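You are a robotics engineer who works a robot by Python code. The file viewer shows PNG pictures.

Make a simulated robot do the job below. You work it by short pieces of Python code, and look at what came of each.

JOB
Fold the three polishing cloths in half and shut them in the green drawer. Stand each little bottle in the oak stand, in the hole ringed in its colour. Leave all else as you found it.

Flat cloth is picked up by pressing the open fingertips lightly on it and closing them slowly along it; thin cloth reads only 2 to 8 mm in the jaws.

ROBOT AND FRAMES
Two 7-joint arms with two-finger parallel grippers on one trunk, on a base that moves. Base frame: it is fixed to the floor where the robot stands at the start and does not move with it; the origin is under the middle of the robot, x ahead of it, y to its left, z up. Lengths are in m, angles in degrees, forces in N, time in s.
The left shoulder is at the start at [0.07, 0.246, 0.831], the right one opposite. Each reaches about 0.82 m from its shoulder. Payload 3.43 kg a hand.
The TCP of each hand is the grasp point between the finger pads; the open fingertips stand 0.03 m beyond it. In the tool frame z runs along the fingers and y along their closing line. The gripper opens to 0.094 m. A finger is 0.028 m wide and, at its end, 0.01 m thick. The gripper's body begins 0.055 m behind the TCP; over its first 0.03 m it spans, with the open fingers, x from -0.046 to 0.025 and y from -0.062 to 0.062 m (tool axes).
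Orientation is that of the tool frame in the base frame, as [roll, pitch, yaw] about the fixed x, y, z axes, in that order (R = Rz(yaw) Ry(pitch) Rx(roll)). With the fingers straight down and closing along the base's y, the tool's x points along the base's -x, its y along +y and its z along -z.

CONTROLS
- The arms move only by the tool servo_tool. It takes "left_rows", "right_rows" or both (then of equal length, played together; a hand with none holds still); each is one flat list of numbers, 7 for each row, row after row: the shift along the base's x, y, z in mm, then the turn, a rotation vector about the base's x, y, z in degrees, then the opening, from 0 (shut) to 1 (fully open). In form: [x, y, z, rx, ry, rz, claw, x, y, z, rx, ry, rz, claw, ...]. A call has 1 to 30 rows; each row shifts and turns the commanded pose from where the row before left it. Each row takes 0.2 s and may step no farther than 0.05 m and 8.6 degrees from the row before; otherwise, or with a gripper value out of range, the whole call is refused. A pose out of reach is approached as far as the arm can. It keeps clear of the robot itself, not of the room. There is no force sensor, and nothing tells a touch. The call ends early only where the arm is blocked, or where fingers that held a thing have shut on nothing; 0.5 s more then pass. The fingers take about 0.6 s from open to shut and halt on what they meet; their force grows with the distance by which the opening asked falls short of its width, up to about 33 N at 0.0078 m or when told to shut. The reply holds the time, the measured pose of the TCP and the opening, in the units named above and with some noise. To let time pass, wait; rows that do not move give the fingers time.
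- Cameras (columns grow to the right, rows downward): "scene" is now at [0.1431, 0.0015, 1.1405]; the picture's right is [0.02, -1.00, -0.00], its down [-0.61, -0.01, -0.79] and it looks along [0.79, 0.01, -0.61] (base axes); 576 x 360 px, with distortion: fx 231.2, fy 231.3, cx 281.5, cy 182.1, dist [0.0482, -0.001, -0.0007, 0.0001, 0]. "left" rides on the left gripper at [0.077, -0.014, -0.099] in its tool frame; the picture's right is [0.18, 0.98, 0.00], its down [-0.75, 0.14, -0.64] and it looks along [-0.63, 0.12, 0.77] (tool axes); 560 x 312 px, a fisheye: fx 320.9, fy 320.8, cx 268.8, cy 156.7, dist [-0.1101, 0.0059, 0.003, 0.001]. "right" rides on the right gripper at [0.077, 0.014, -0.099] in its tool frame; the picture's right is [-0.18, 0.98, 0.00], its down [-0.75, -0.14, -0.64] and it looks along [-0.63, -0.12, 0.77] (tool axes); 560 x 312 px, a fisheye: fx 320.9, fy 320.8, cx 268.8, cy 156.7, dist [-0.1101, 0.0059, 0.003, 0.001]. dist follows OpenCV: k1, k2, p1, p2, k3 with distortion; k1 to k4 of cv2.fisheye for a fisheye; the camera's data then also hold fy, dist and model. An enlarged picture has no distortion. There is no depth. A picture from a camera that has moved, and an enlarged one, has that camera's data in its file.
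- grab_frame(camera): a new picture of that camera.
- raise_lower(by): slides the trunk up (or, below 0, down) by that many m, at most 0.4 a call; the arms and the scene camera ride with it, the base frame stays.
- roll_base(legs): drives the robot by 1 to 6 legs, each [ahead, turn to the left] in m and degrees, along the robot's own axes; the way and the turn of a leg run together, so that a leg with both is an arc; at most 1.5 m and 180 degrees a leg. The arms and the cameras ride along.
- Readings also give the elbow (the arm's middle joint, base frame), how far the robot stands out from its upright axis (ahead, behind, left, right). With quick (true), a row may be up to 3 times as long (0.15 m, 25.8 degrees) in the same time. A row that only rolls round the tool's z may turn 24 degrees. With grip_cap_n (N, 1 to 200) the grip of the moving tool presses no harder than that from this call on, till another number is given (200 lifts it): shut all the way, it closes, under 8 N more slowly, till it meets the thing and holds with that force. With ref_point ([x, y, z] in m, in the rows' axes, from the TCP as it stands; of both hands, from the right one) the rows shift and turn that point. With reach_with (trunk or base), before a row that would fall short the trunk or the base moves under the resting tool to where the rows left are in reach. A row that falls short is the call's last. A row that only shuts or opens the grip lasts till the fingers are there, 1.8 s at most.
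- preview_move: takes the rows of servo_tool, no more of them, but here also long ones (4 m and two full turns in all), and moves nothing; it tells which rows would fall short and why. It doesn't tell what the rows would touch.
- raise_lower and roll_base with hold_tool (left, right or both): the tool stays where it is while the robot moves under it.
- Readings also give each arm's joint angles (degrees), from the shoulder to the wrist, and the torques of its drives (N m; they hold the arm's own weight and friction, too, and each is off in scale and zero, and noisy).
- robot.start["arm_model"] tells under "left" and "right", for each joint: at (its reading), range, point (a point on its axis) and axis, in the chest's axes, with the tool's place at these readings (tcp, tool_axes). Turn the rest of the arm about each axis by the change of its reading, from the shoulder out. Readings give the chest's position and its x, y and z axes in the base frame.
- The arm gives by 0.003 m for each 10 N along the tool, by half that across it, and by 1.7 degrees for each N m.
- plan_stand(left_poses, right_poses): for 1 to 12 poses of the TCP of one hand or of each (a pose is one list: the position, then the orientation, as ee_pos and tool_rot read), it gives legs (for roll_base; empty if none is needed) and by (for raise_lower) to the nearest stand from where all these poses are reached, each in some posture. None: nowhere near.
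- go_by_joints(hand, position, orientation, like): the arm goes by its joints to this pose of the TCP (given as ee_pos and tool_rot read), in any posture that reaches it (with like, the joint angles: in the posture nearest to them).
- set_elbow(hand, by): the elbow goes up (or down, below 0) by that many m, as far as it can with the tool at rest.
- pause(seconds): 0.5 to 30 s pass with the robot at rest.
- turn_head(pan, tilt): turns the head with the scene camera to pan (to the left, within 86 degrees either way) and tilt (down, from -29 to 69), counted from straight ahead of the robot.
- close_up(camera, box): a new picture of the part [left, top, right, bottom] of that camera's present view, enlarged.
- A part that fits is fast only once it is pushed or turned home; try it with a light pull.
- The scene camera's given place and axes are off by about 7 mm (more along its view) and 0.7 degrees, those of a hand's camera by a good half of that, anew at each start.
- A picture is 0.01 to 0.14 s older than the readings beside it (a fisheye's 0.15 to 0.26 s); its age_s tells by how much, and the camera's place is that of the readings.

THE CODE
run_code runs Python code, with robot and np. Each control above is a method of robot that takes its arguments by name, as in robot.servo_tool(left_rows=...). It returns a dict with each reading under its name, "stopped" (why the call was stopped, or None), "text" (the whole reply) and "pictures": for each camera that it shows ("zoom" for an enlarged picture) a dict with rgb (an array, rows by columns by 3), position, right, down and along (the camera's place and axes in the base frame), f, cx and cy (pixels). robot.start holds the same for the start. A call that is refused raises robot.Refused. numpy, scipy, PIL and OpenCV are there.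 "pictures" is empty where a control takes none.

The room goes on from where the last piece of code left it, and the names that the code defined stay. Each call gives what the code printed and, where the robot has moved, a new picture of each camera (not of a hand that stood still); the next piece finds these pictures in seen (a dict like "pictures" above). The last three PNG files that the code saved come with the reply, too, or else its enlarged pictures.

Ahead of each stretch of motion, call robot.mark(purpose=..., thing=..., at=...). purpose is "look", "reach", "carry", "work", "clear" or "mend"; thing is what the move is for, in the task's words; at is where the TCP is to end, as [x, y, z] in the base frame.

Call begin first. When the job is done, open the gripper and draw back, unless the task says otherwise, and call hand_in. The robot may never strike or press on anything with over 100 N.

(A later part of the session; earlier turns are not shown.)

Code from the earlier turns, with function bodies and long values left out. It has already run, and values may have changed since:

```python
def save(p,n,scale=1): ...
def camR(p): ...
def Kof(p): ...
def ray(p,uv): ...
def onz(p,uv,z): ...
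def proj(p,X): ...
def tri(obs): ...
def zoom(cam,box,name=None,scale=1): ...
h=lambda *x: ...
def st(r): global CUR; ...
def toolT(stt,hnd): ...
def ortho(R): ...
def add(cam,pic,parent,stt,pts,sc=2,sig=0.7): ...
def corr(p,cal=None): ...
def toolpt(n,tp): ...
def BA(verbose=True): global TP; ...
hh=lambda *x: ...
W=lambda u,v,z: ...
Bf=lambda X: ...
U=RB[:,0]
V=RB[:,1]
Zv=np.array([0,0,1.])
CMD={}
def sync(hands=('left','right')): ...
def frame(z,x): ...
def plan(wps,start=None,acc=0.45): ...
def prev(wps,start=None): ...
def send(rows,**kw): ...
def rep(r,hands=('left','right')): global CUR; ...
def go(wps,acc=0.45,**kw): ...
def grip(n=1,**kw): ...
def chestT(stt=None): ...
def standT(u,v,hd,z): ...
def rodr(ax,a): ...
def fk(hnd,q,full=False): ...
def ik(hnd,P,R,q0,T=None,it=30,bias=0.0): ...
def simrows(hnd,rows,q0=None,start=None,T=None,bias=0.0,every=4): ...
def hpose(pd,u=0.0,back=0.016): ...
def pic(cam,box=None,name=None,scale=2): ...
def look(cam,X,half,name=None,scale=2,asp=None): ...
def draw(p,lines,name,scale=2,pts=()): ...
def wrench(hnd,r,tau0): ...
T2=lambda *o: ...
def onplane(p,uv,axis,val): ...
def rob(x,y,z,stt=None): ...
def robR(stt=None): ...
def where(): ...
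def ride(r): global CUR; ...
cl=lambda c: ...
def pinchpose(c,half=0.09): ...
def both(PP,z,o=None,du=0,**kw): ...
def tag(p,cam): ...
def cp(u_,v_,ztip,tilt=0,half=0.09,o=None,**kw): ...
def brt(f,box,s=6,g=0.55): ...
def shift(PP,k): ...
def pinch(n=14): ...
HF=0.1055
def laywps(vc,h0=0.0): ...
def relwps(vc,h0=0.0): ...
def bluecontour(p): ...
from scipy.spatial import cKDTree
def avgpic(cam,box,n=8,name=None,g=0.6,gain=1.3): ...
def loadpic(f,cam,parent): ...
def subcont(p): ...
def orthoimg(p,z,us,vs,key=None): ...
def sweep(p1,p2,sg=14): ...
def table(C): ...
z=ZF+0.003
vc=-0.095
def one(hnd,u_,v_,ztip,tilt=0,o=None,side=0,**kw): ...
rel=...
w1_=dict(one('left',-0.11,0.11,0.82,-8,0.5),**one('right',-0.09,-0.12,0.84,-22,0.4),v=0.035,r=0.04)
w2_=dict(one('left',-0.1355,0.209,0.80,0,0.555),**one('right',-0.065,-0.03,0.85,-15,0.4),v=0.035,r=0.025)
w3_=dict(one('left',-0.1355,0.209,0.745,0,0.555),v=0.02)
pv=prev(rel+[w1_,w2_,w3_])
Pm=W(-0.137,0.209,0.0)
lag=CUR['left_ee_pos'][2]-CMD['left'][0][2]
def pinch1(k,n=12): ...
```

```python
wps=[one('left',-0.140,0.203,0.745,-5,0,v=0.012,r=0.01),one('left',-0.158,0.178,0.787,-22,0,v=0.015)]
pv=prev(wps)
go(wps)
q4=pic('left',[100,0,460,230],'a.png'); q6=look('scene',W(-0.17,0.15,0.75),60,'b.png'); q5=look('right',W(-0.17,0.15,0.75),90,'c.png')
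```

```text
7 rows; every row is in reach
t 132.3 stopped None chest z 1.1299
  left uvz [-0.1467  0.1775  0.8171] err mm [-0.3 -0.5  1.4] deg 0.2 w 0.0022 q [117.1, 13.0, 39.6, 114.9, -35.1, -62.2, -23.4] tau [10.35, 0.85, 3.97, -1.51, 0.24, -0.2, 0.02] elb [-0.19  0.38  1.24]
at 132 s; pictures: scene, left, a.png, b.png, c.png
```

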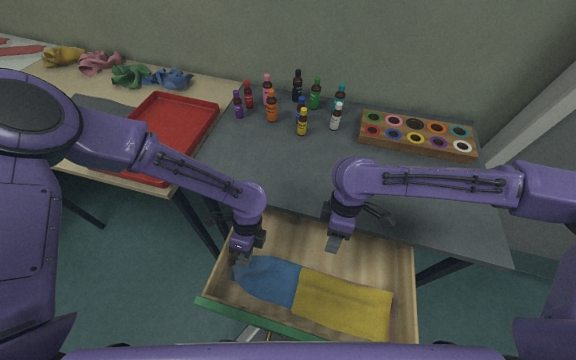

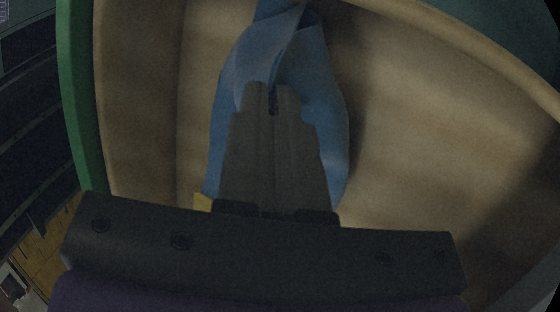

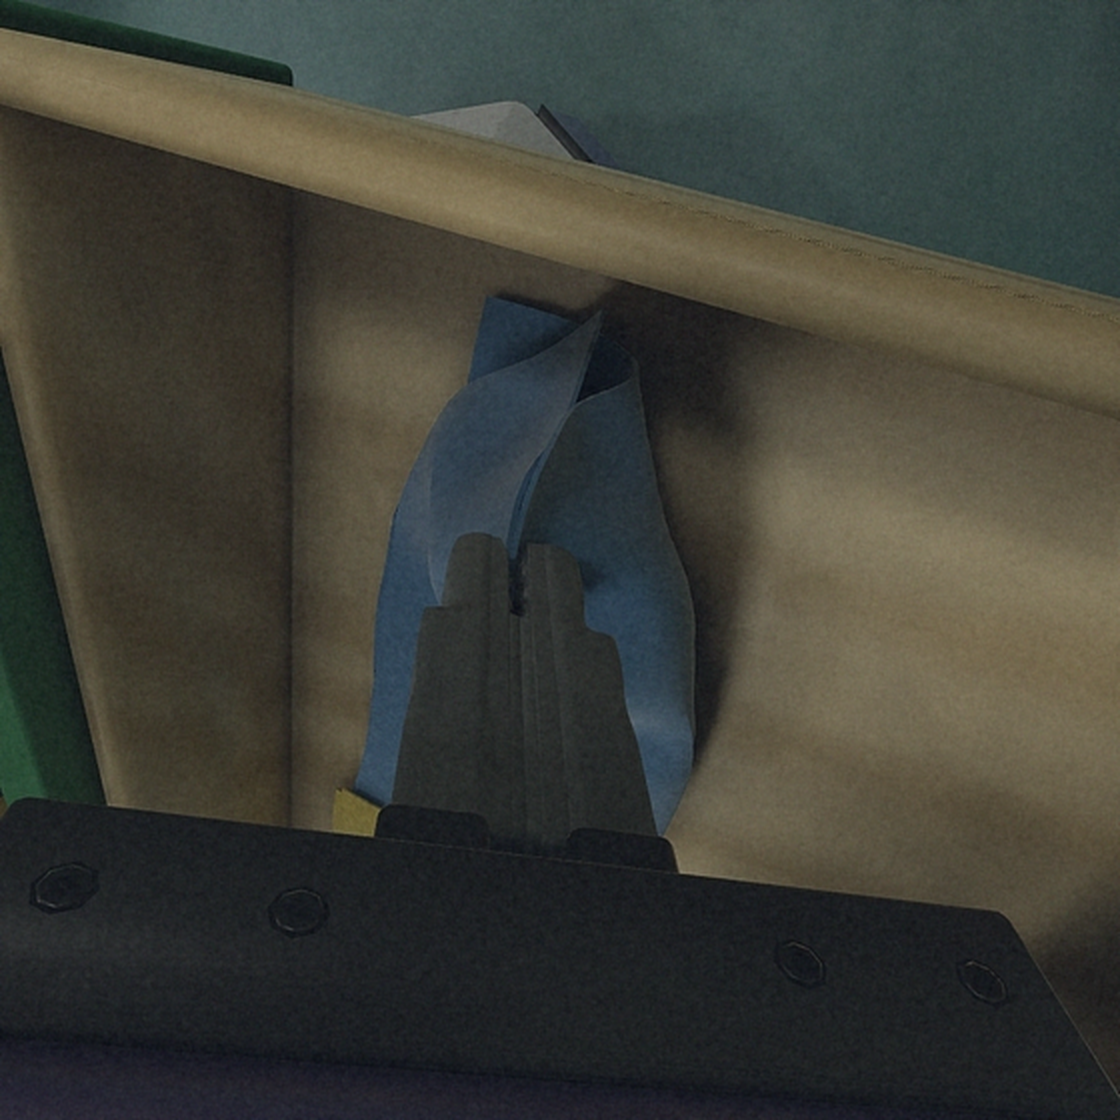

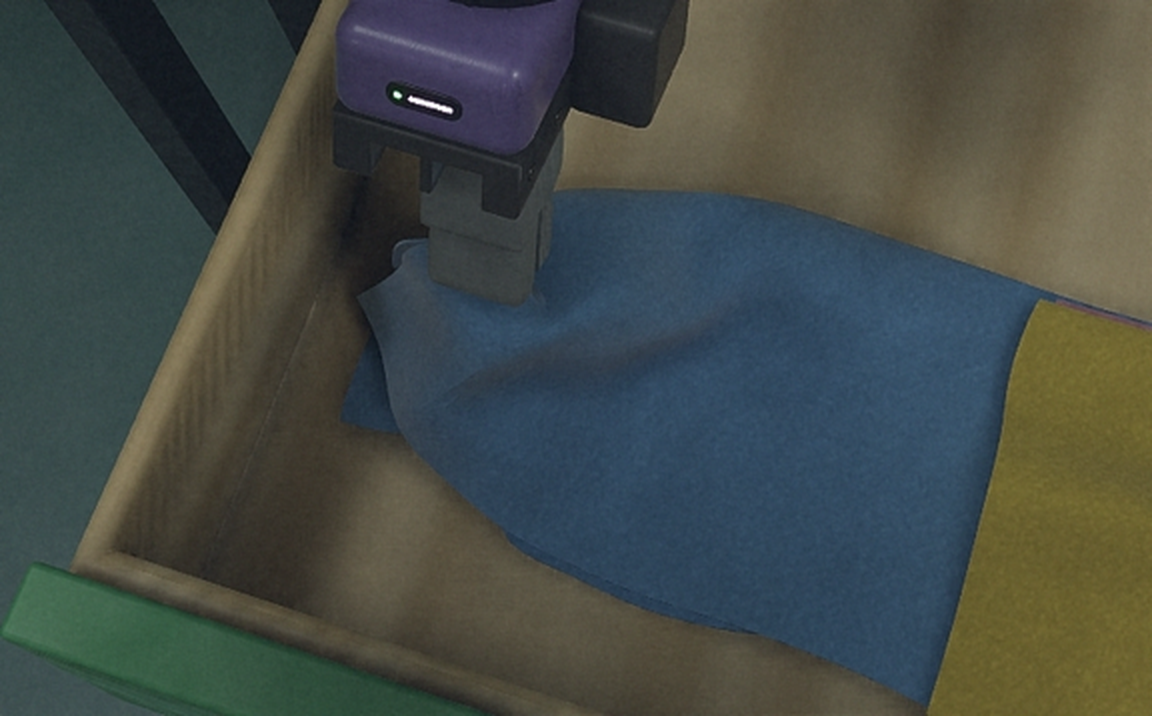

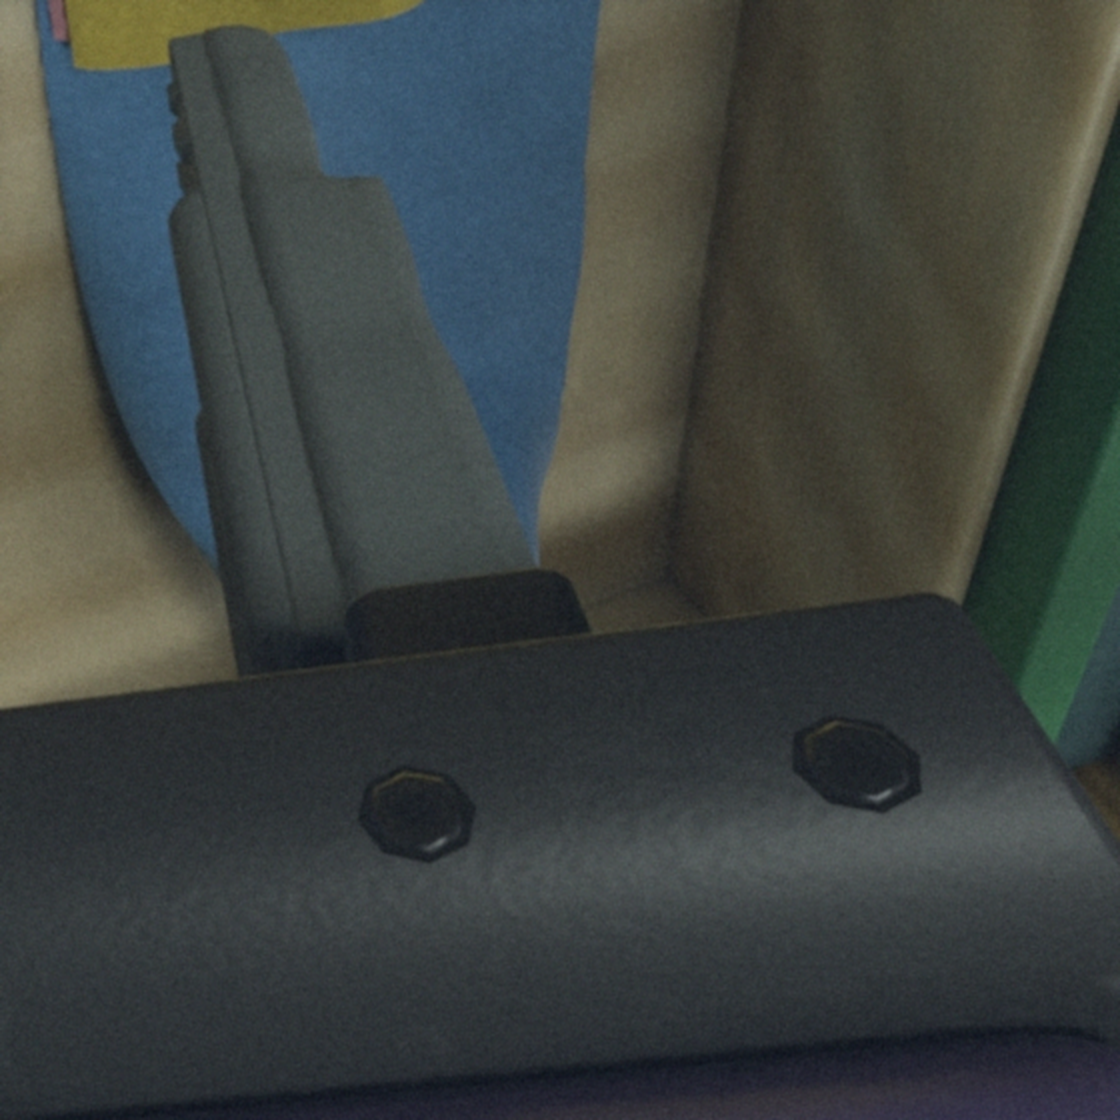

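```python
print('bottom corner',T2((q4,(487,296)),(q6,(341,422))))
print('top corner',T2((q4,(601,311)),(q6,(358,297))))
print('back kink',T2((q4,(636,366)),(q6,(394,245))))
print('pinned',onplane(q6,hh(930,708),2,0.72),onplane(q6,hh(1040,295),2,0.725))
qa=avgpic('left',[220,0,380,110],4,'a.png')
```

```text
bottom corner (array([-0.199 ,  0.2178,  0.7193]), array([0.0006, 0.0006]))
top corner (array([-0.1666,  0.2238,  0.7317]), array([0.0005, 0.0005]))
back kink (array([-0.1526,  0.217 ,  0.7433]), array([0.0015, 0.0015]))
pinned [-0.2225  0.0298  0.72  ] [-0.1061  0.0261  0.725 ]
at 132 s; pictures: a.png
```

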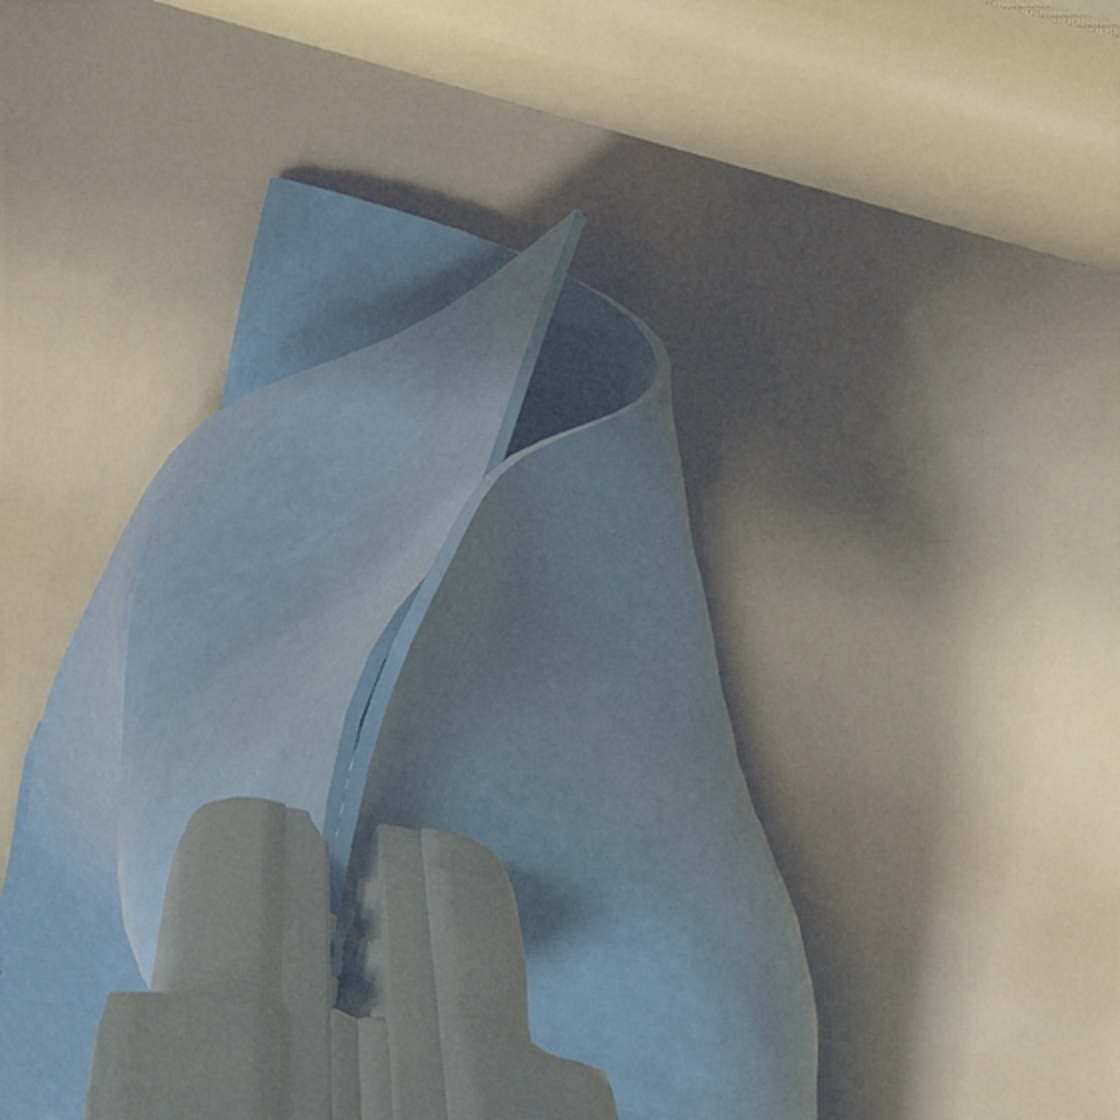

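```python
wps=[one('left',-0.207,0.178,0.785,-38,0,v=0.015,r=0.006),one('left',-0.203,0.181,0.764,-38,0,v=0.012,r=0.008),one('left',-0.175,0.188,0.748,-38,0,v=0.012)]
pv=prev(wps)
go(wps)
q4=pic('left',[100,0,460,230],'a.png'); q6=look('scene',W(-0.17,0.15,0.74),60,'b.png')
```

```text
9 rows; every row is in reach
t 134.6 stopped None chest z 1.1297
  left uvz [-0.1566  0.1877  0.7737] err mm [-0.7 -0.3  1.3] deg 0.2 w 0.0022 q [104.1, 10.3, 38.1, 100.5, -22.2, -76.3, -29.5] tau [10.93, 0.51, 3.63, -0.98, 0.23, -0.34, -0.07] elb [-0.17  0.37  1.18]
at 135 s; pictures: scene, left, a.png, b.png
```

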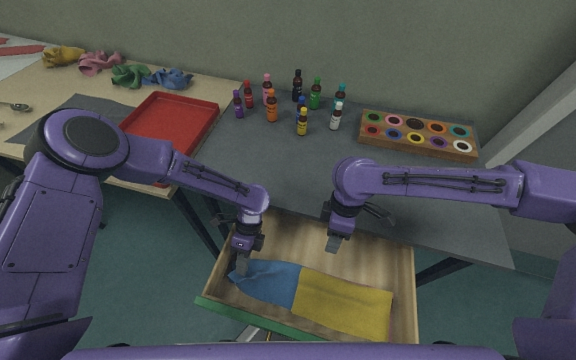

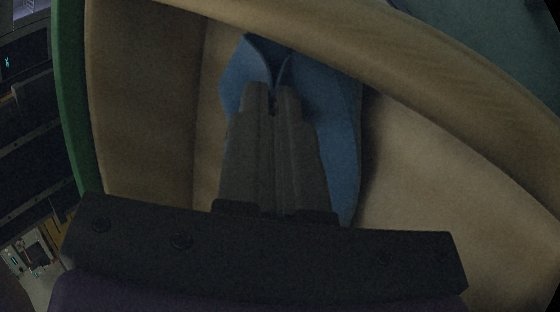

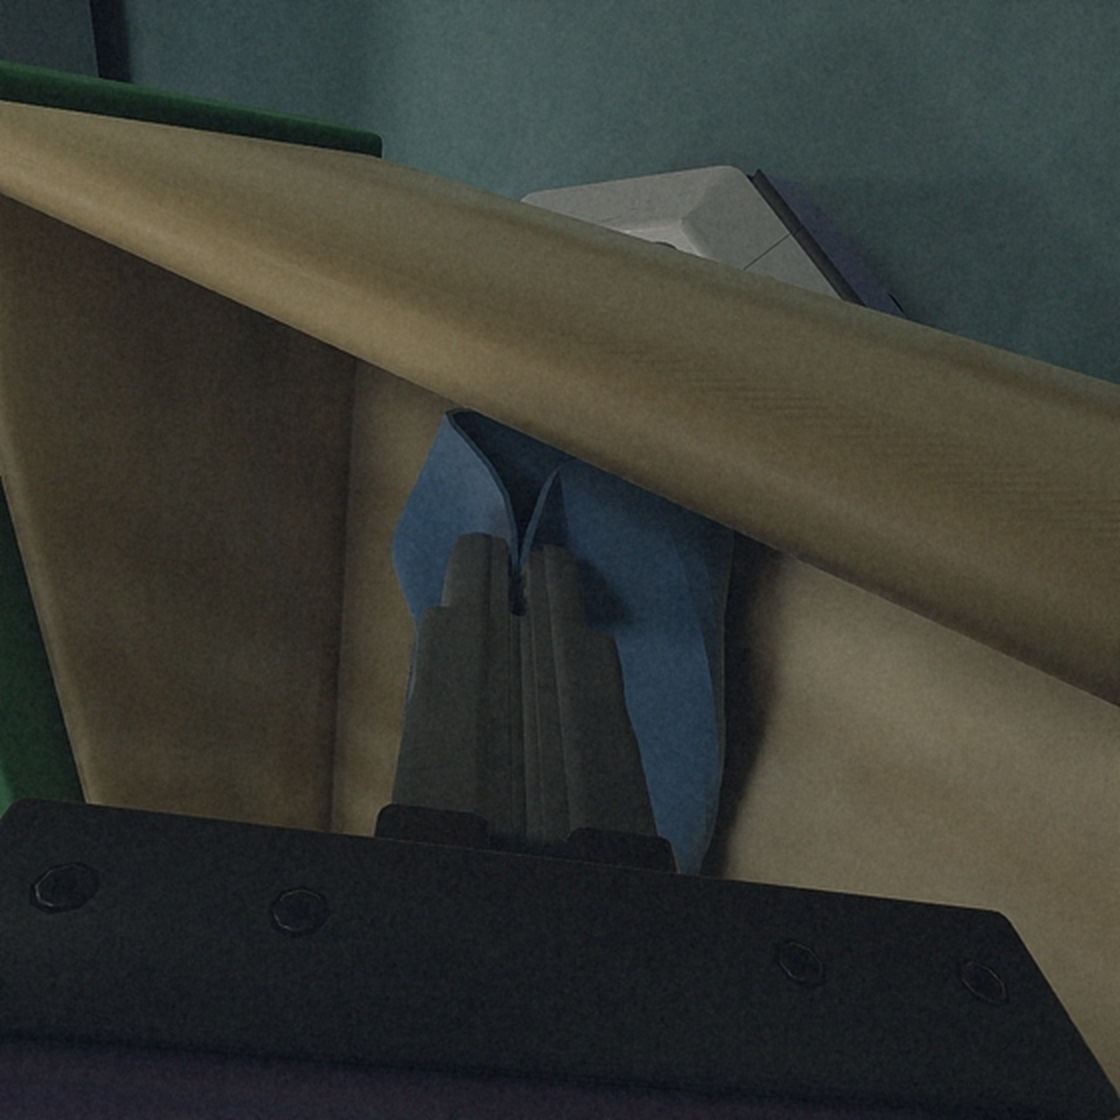

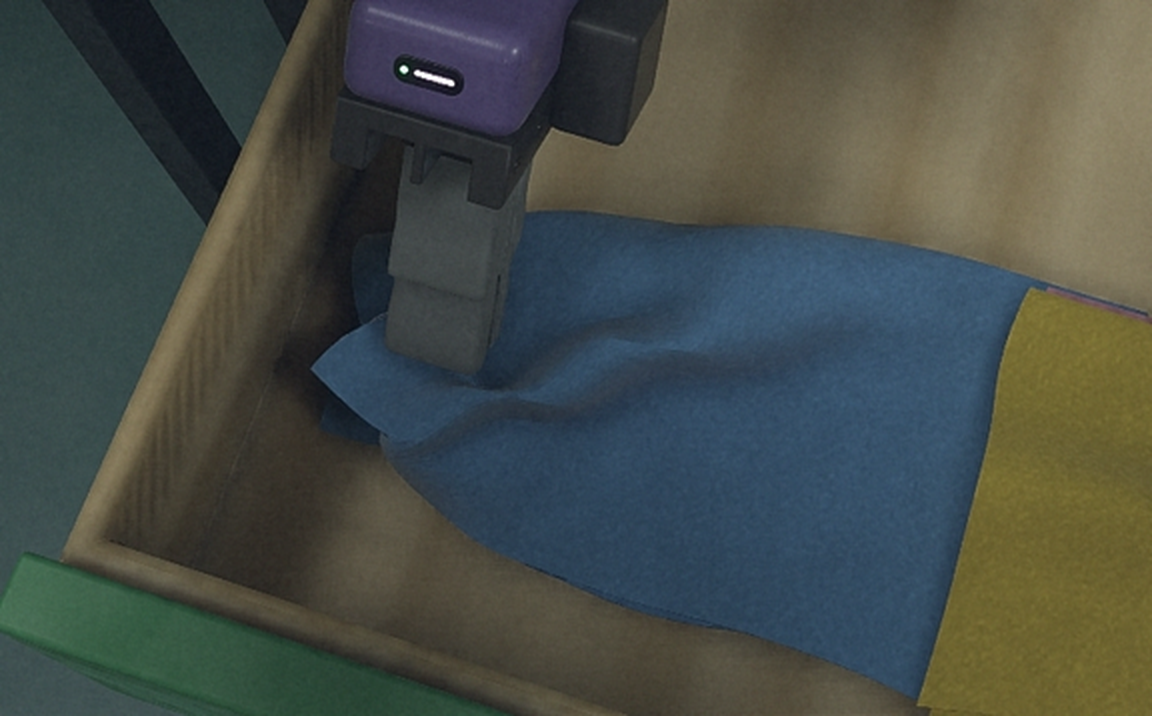

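```python
print('kink',T2((q4,(447,412)),(q6,(311,369))),'bottom corner',onplane(q6,hh(320,431),2,0.719))
wps=[one('left',-0.150,0.191,0.762,-30,0,v=0.012,r=0.008),one('left',-0.120,0.196,0.756,-22,0,v=0.012)]
pv=prev(wps)
go(wps)
q4=pic('left',[100,0,460,230],'a.png'); q6=look('scene',W(-0.17,0.15,0.74),60,'b.png')
```

```text
kink (array([-0.1949,  0.22  ,  0.7517]), array([0.0007, 0.0007])) bottom corner [-0.2045  0.2187  0.719 ]
6 rows; every row is in reach
t 136.2 stopped None chest z 1.1302
  left uvz [-0.1089  0.1958  0.7858] err mm [-0.5 -0.2  1.1] deg 0.4 w 0.0022 q [110.2, 12.5, 38.5, 104.3, -35.1, -65.1, -28.4] tau [12.26, 1.02, 3.67, -1.49, 0.07, -0.12, 0.0] elb [-0.18  0.38  1.21]
at 136 s; pictures: scene, left, a.png, b.png
```

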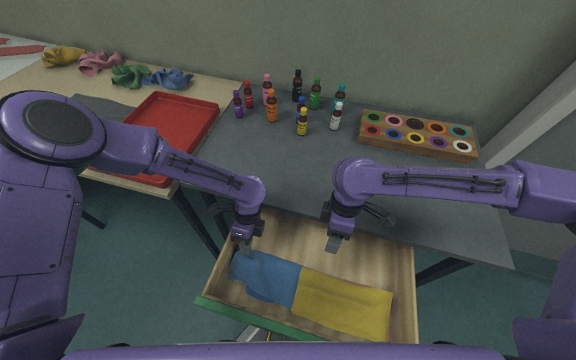

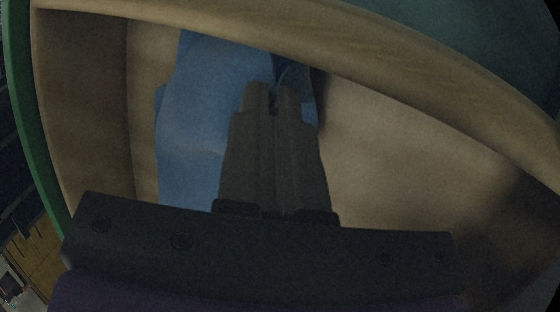

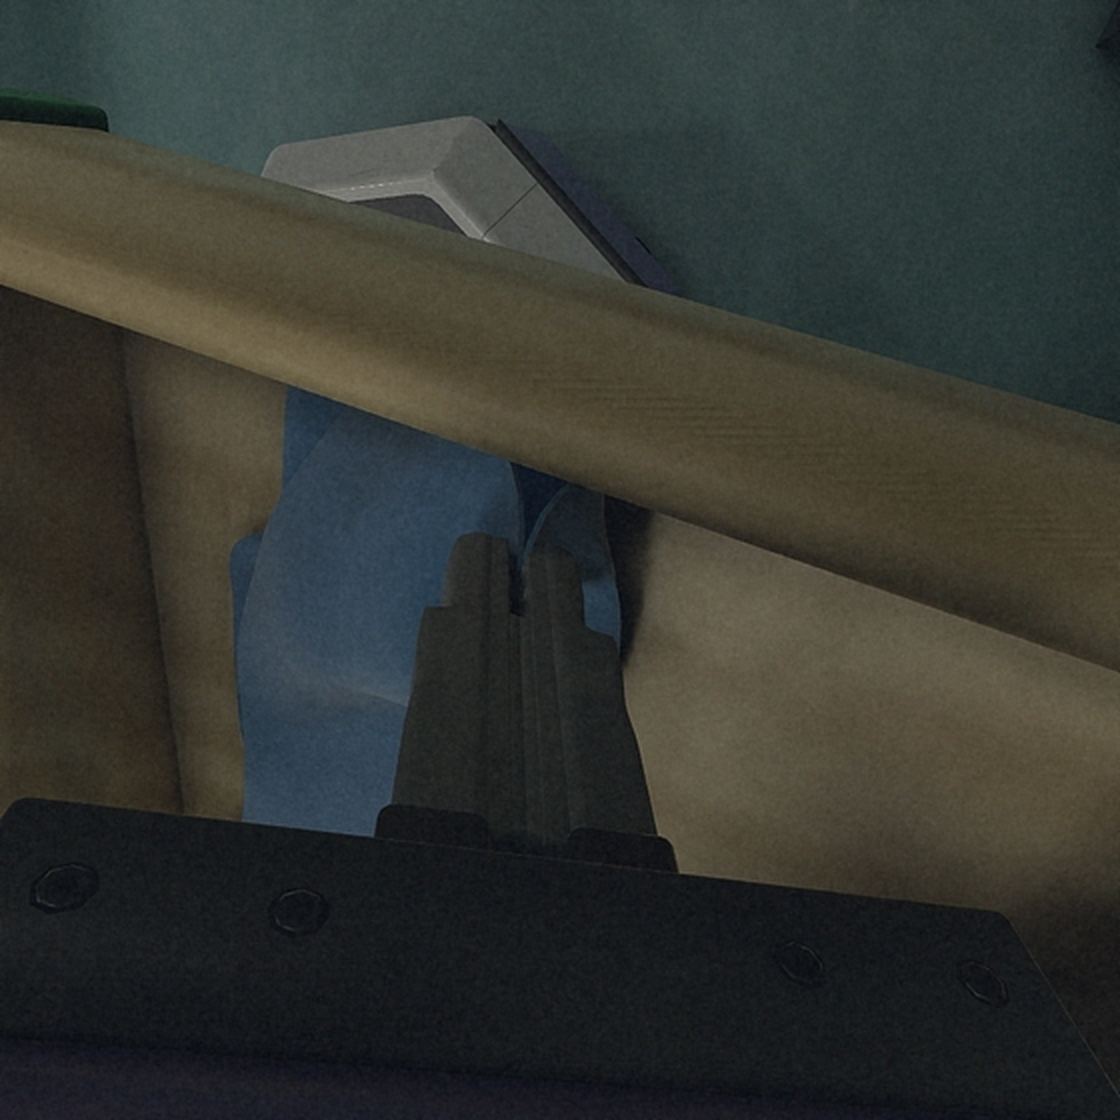

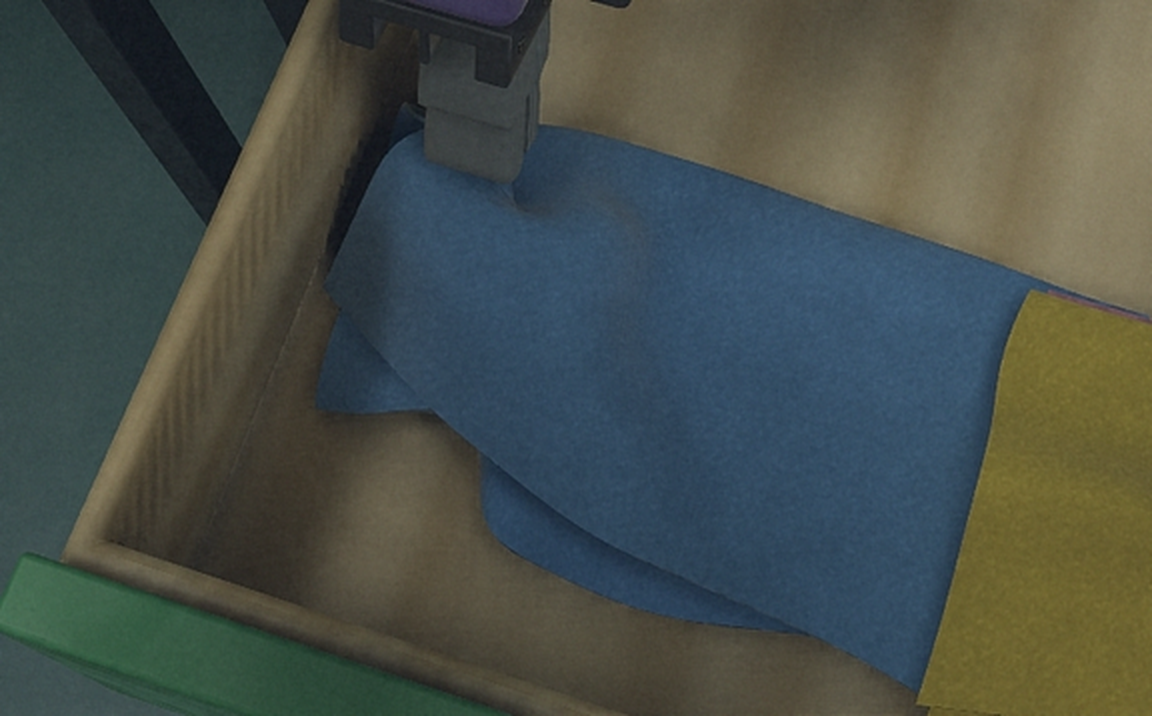

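```python
print(onplane(q6,hh(325,290),2,0.722),onplane(q6,hh(317,406),2,0.717),onplane(q6,hh(490,530),2,0.72))
Rv=frame(-Zv,V)
wps=[one('left',-0.107,0.197,0.738,-10,0,v=0.012,r=0.006),dict(left=(W(-0.102,0.198,0.757),Rv,0),v=0.01,r=0.002),dict(left=(W(-0.102,0.198,0.7505),Rv,0),v=0.005)]
go(wps)
q6=look('scene',W(-0.17,0.15,0.74),60,'a.png')
go([dict(left=(W(-0.131,0.199,0.7505),Rv,0),v=0.007)])
q6=look('scene',W(-0.17,0.15,0.74),60,'b.png')
```

```text
[-0.1669  0.2329  0.722 ] [-0.1978  0.223   0.717 ] [-0.2156  0.1605  0.72  ]
t 138.1 stopped None chest z 1.1303
  left uvz [-0.1025  0.1979  0.7539] err mm [-0.5 -0.1  3.4] deg 0.2 w 0.0022 q [117.1, 4.7, 28.2, 116.5, -74.0, -31.7, -7.5] tau [9.51, 0.56, 2.38, 0.01, -0.06, 0.18, -0.03] elb [-0.17  0.34  1.24]
t 139.6 stopped None chest z 1.1302
  left uvz [-0.1302  0.1992  0.7538] err mm [0.8 0.2 3.3] deg 0.3 w 0.0022 q [119.7, 2.2, 25.8, 122.0, -82.5, -26.9, 1.3] tau [7.63, 0.3, 1.62, 0.83, 0.06, 0.05, -0.09] elb [-0.17  0.33  1.25]
at 140 s; pictures: scene, left, a.png, b.png
```

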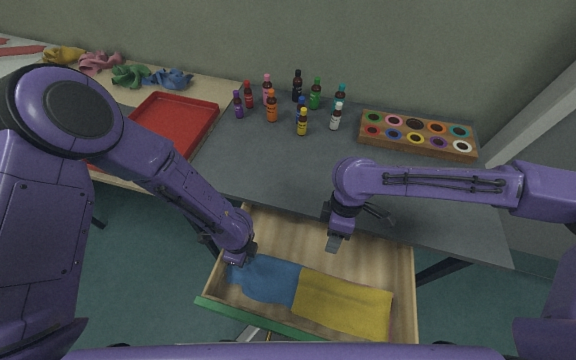

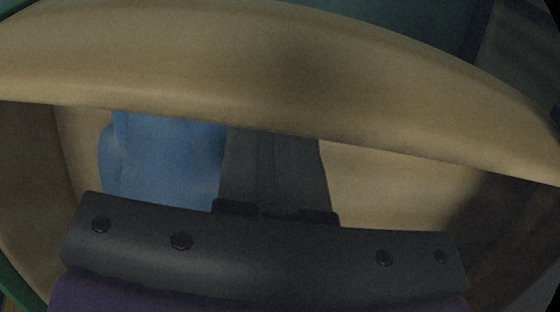

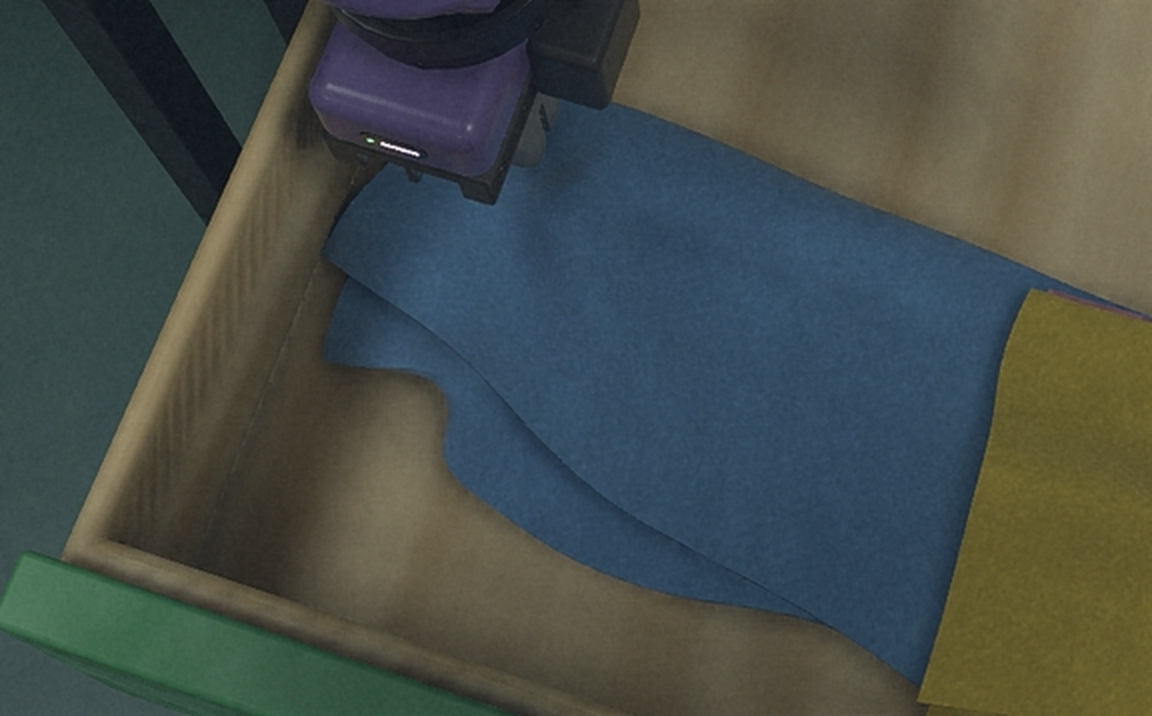

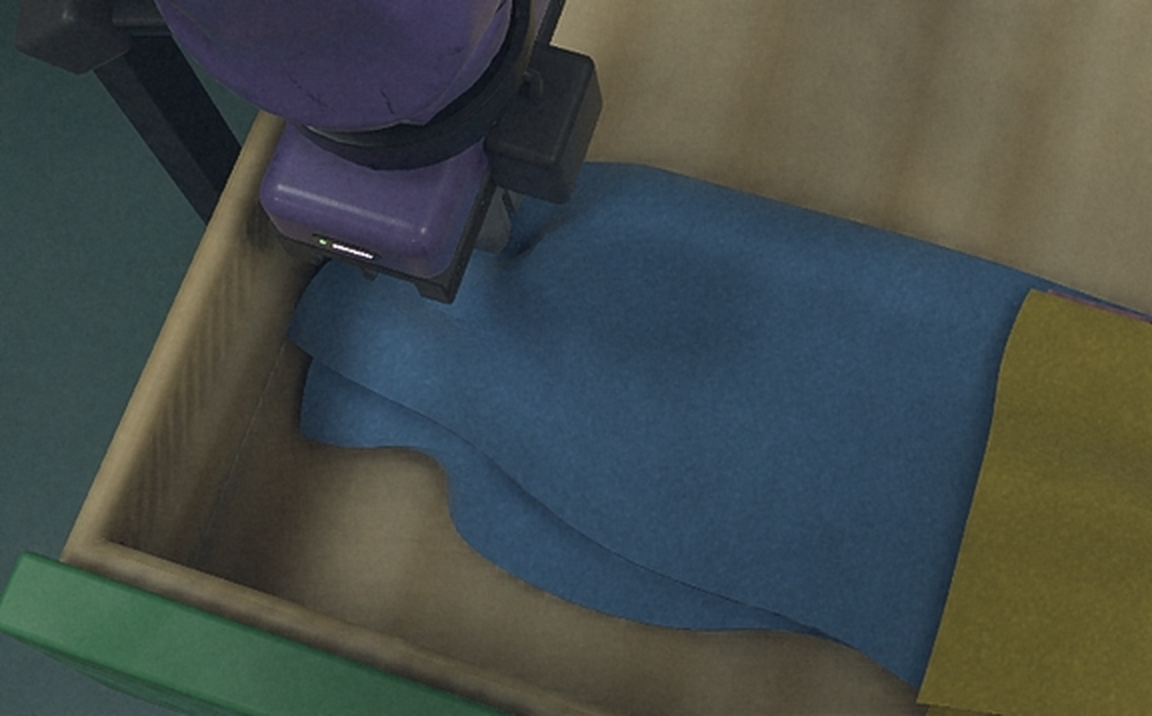

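```python
print(onplane(q6,hh(288,338),2,0.719),onplane(q6,hh(303,436),2,0.717))
n=10
rows={'left':np.r_[np.c_[np.tile(-U*1.0,(n,1)),np.zeros((n,3)),np.linspace(0,0.53,n+1)[1:]],[[0,0,0,0,0,0,0.53]]]}
r=send(rows); CMD['left'][0]=CMD['left'][0]-U*0.001*n; CMD['left'][2]=0.53; rep(r,['left'])
q6=look('scene',W(-0.17,0.15,0.74),60,'a.png')
```

```text
[-0.1827  0.2385  0.719 ] [-0.2069  0.2233  0.717 ]
t 142.0 stopped None chest z 1.1301
  left uvz [-0.1416  0.199   0.752 ] err mm [-0.6 -0.   1.5] deg 0.2 w 0.05 q [120.0, 1.4, 25.3, 123.7, -85.2, -25.9, 4.4] tau [9.52, 1.02, 1.84, -0.4, -0.02, 0.1, -0.09] elb [-0.17  0.32  1.25]
at 142 s; pictures: scene, left, a.png
```

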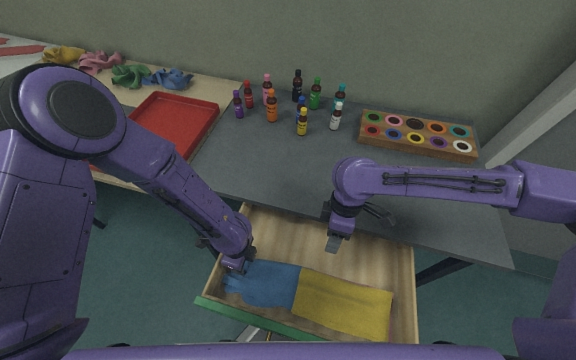

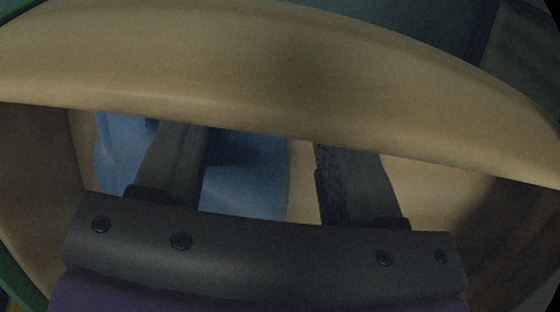

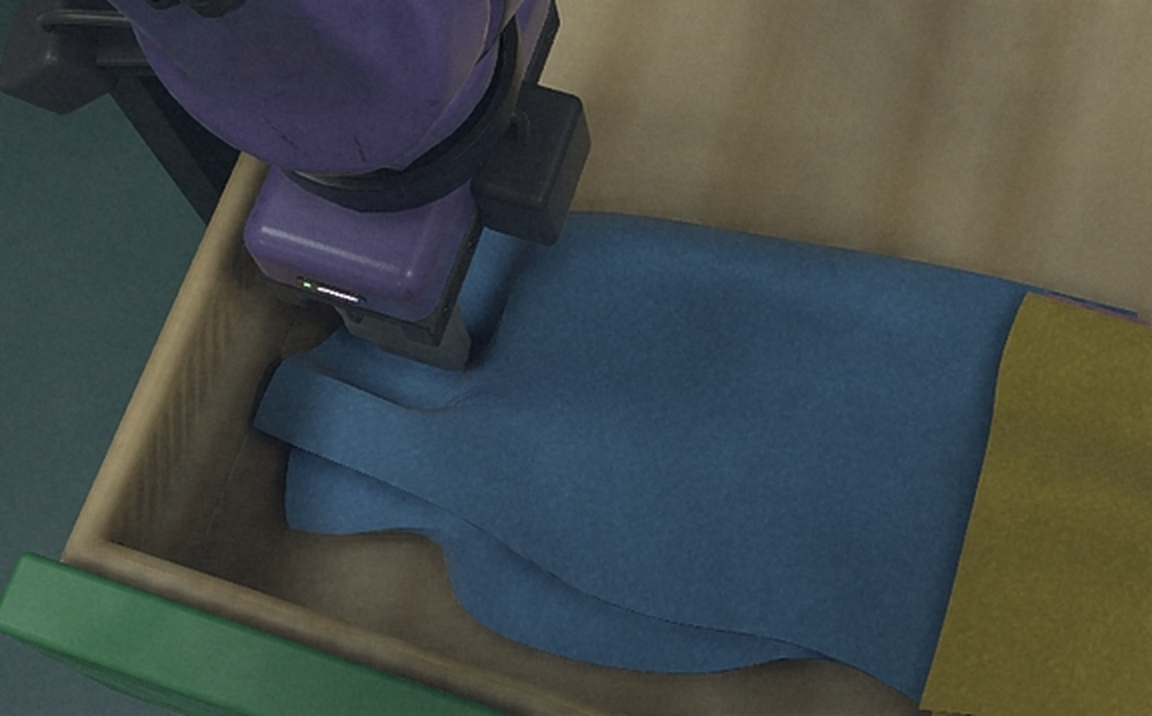

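```python
go([dict(left=(W(-0.140,0.197,0.775),Rv,0.56),v=0.015,r=0.01),one('left',-0.135,0.175,0.80,-15,0.56,v=0.025)])
q4=avgpic('left',[100,0,460,200],2,'a.png'); q6=look('scene',W(-0.17,0.15,0.74),60,'b.png')
```

```text
t 143.7 stopped None chest z 1.1302
  left uvz [-0.1273  0.1755  0.831 ] err mm [-0.3  0.5  1.1] deg 0.1 w 0.0529 q [122.1, 12.1, 39.0, 117.1, -39.1, -56.4, -22.7] tau [10.0, 1.03, 3.75, -1.89, 0.22, -0.29, -0.11] elb [-0.2   0.37  1.26]
at 144 s; pictures: scene, left, a.png, b.png
```

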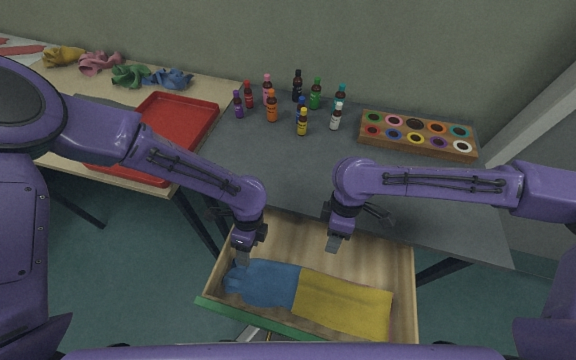

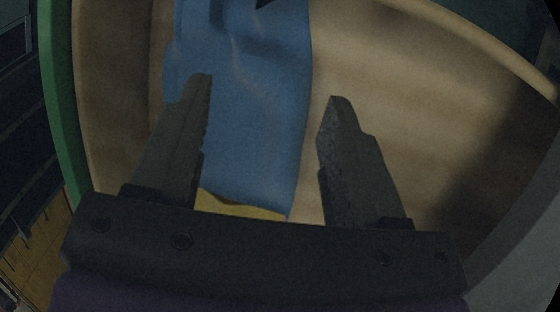

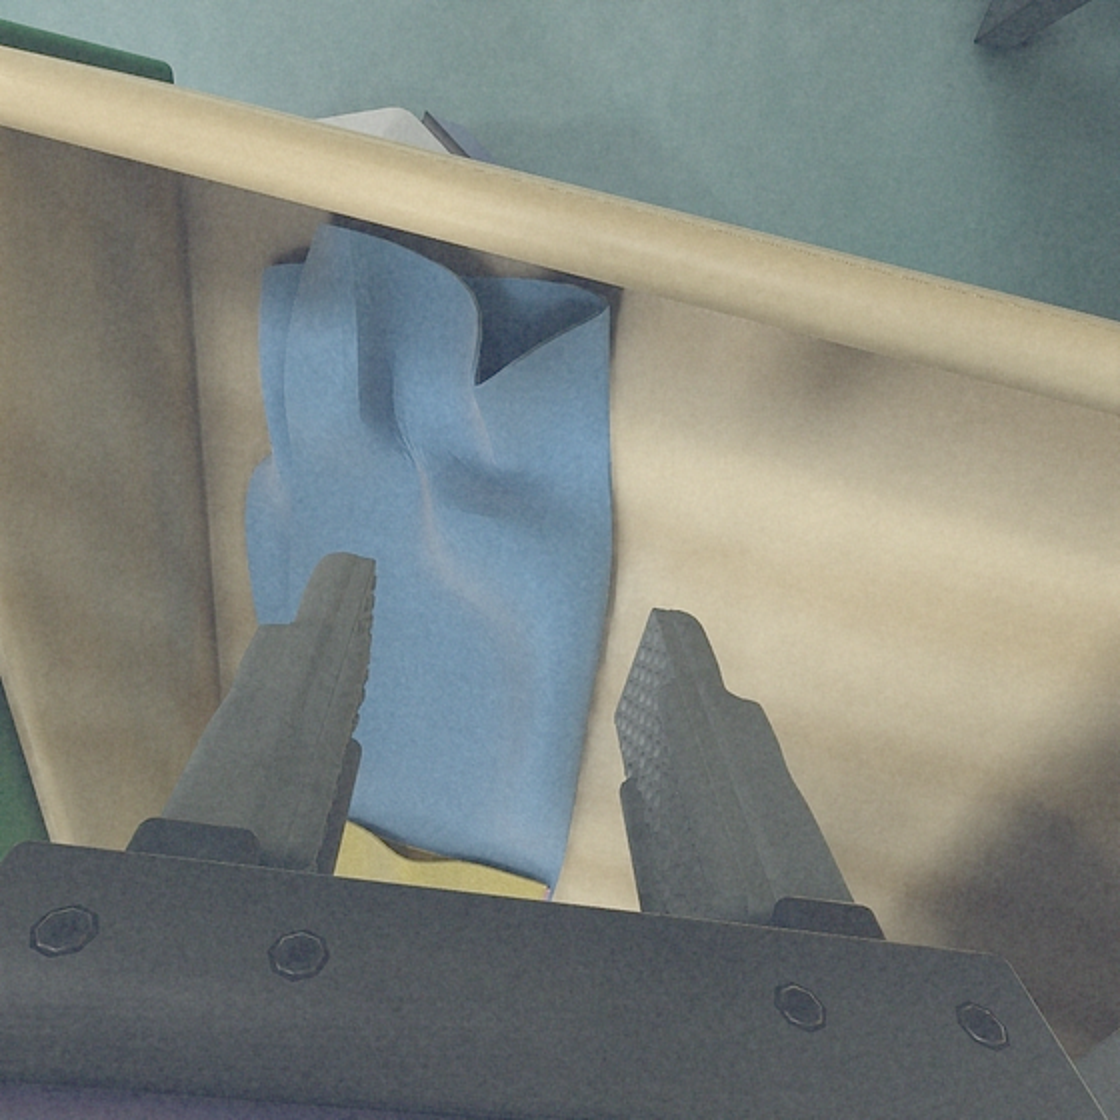

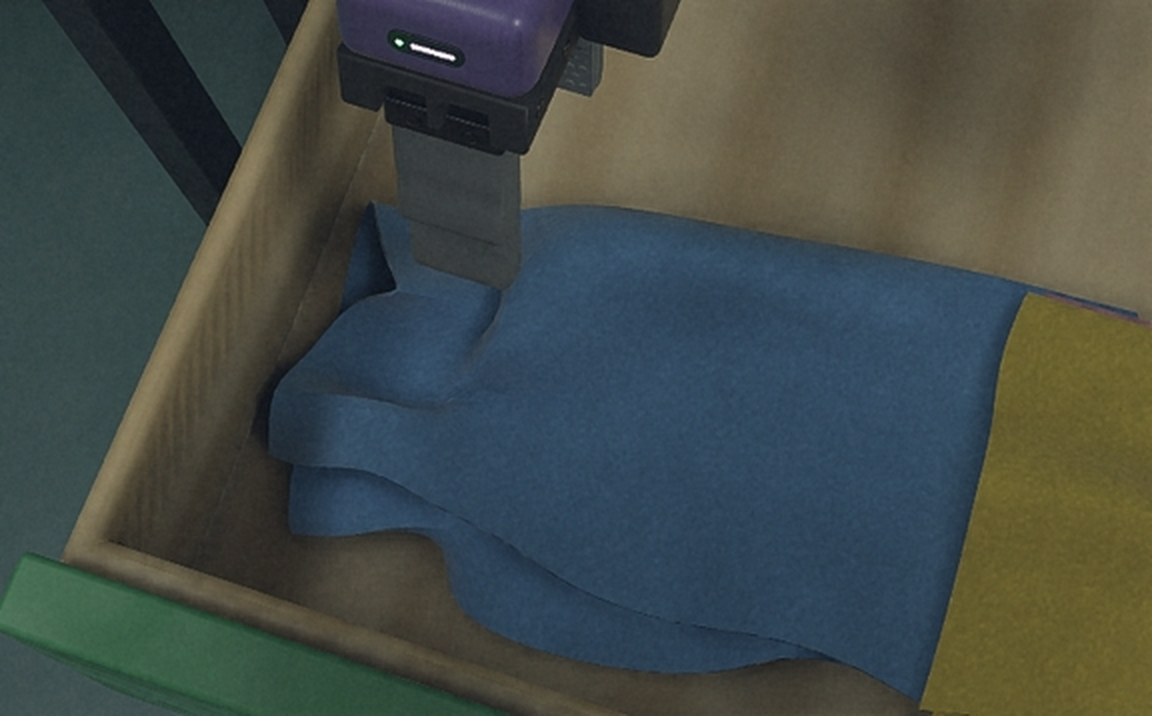

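```python
for n_,a_,b_ in[('apex',(478,385),(395,291)),('fold end',(608,305),(372,203)),('top corner',(328,226),(273,455)),('bottom corner',(267,266),(290,530)),('buckle end',(405,445),(445,408))]:
    print(n_,T2((q4,a_),(q6,b_)))
def curve_tri(p1,pts1,p2,pts2):
    from scipy.interpolate import interp1d
    c2=np.array([hh(*x) for x in pts2]); c2=interp1d(np.arange(len(c2)),c2,axis=0)(np.linspace(0,len(c2)-1,400)); t=cKDTree(c2); zs=np.arange(0.712,0.76,0.0005)
    for uv in pts1:
        q=corr(p1); d=ray(q,hh(*uv)); o=np.array(q['position']); X=o+d*((zs-o[2])/d[2])[:,None]; e=t.query(proj(corr(p2),X))[0]; print(uv,Bf(X[e.argmin()]),round(e.min(),1))
curve_tri(q6,[(395,291),(370,296),(345,312),(320,340),(295,362),(276,385),(270,420),(273,455)],q4,[(478,385),(481,340),(474,300),(455,275),(420,253),(385,238),(350,229),(328,226)])
qa=avgpic('left',[170,0,340,20],3,'a.png'); qs_=look('scene',W(-0.18,0.19,0.73),38,'b.png')
```

```text
apex (array([-0.1647,  0.2081,  0.7387]), array([0., 0.]))
fold end (array([-0.1393,  0.2292,  0.7243]), array([0.0004, 0.0004]))
top corner (array([-0.2145,  0.2299,  0.7183]), array([0.0003, 0.0003]))
bottom corner (array([-0.2319,  0.2173,  0.7173]), array([0.0007, 0.0007]))
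buckle end (array([-0.1881,  0.1844,  0.7225]), array([0.0008, 0.0008]))
(395, 291) [-0.1647  0.2082  0.7385] 0.1
(370, 296) [-0.167   0.2162  0.733 ] 0.1
(345, 312) [-0.1721  0.2234  0.726 ] 0.2
(320, 340) [-0.1812  0.2282  0.723 ] 0.2
(295, 362) [-0.1901  0.2311  0.729 ] 0.1
(276, 385) [-0.1986  0.2323  0.7345] 0.2
(270, 420) [-0.2072  0.2315  0.729 ] 0.1
(273, 455) [-0.2141  0.2301  0.7165] 0.2
at 144 s; pictures: a.png, b.png
```

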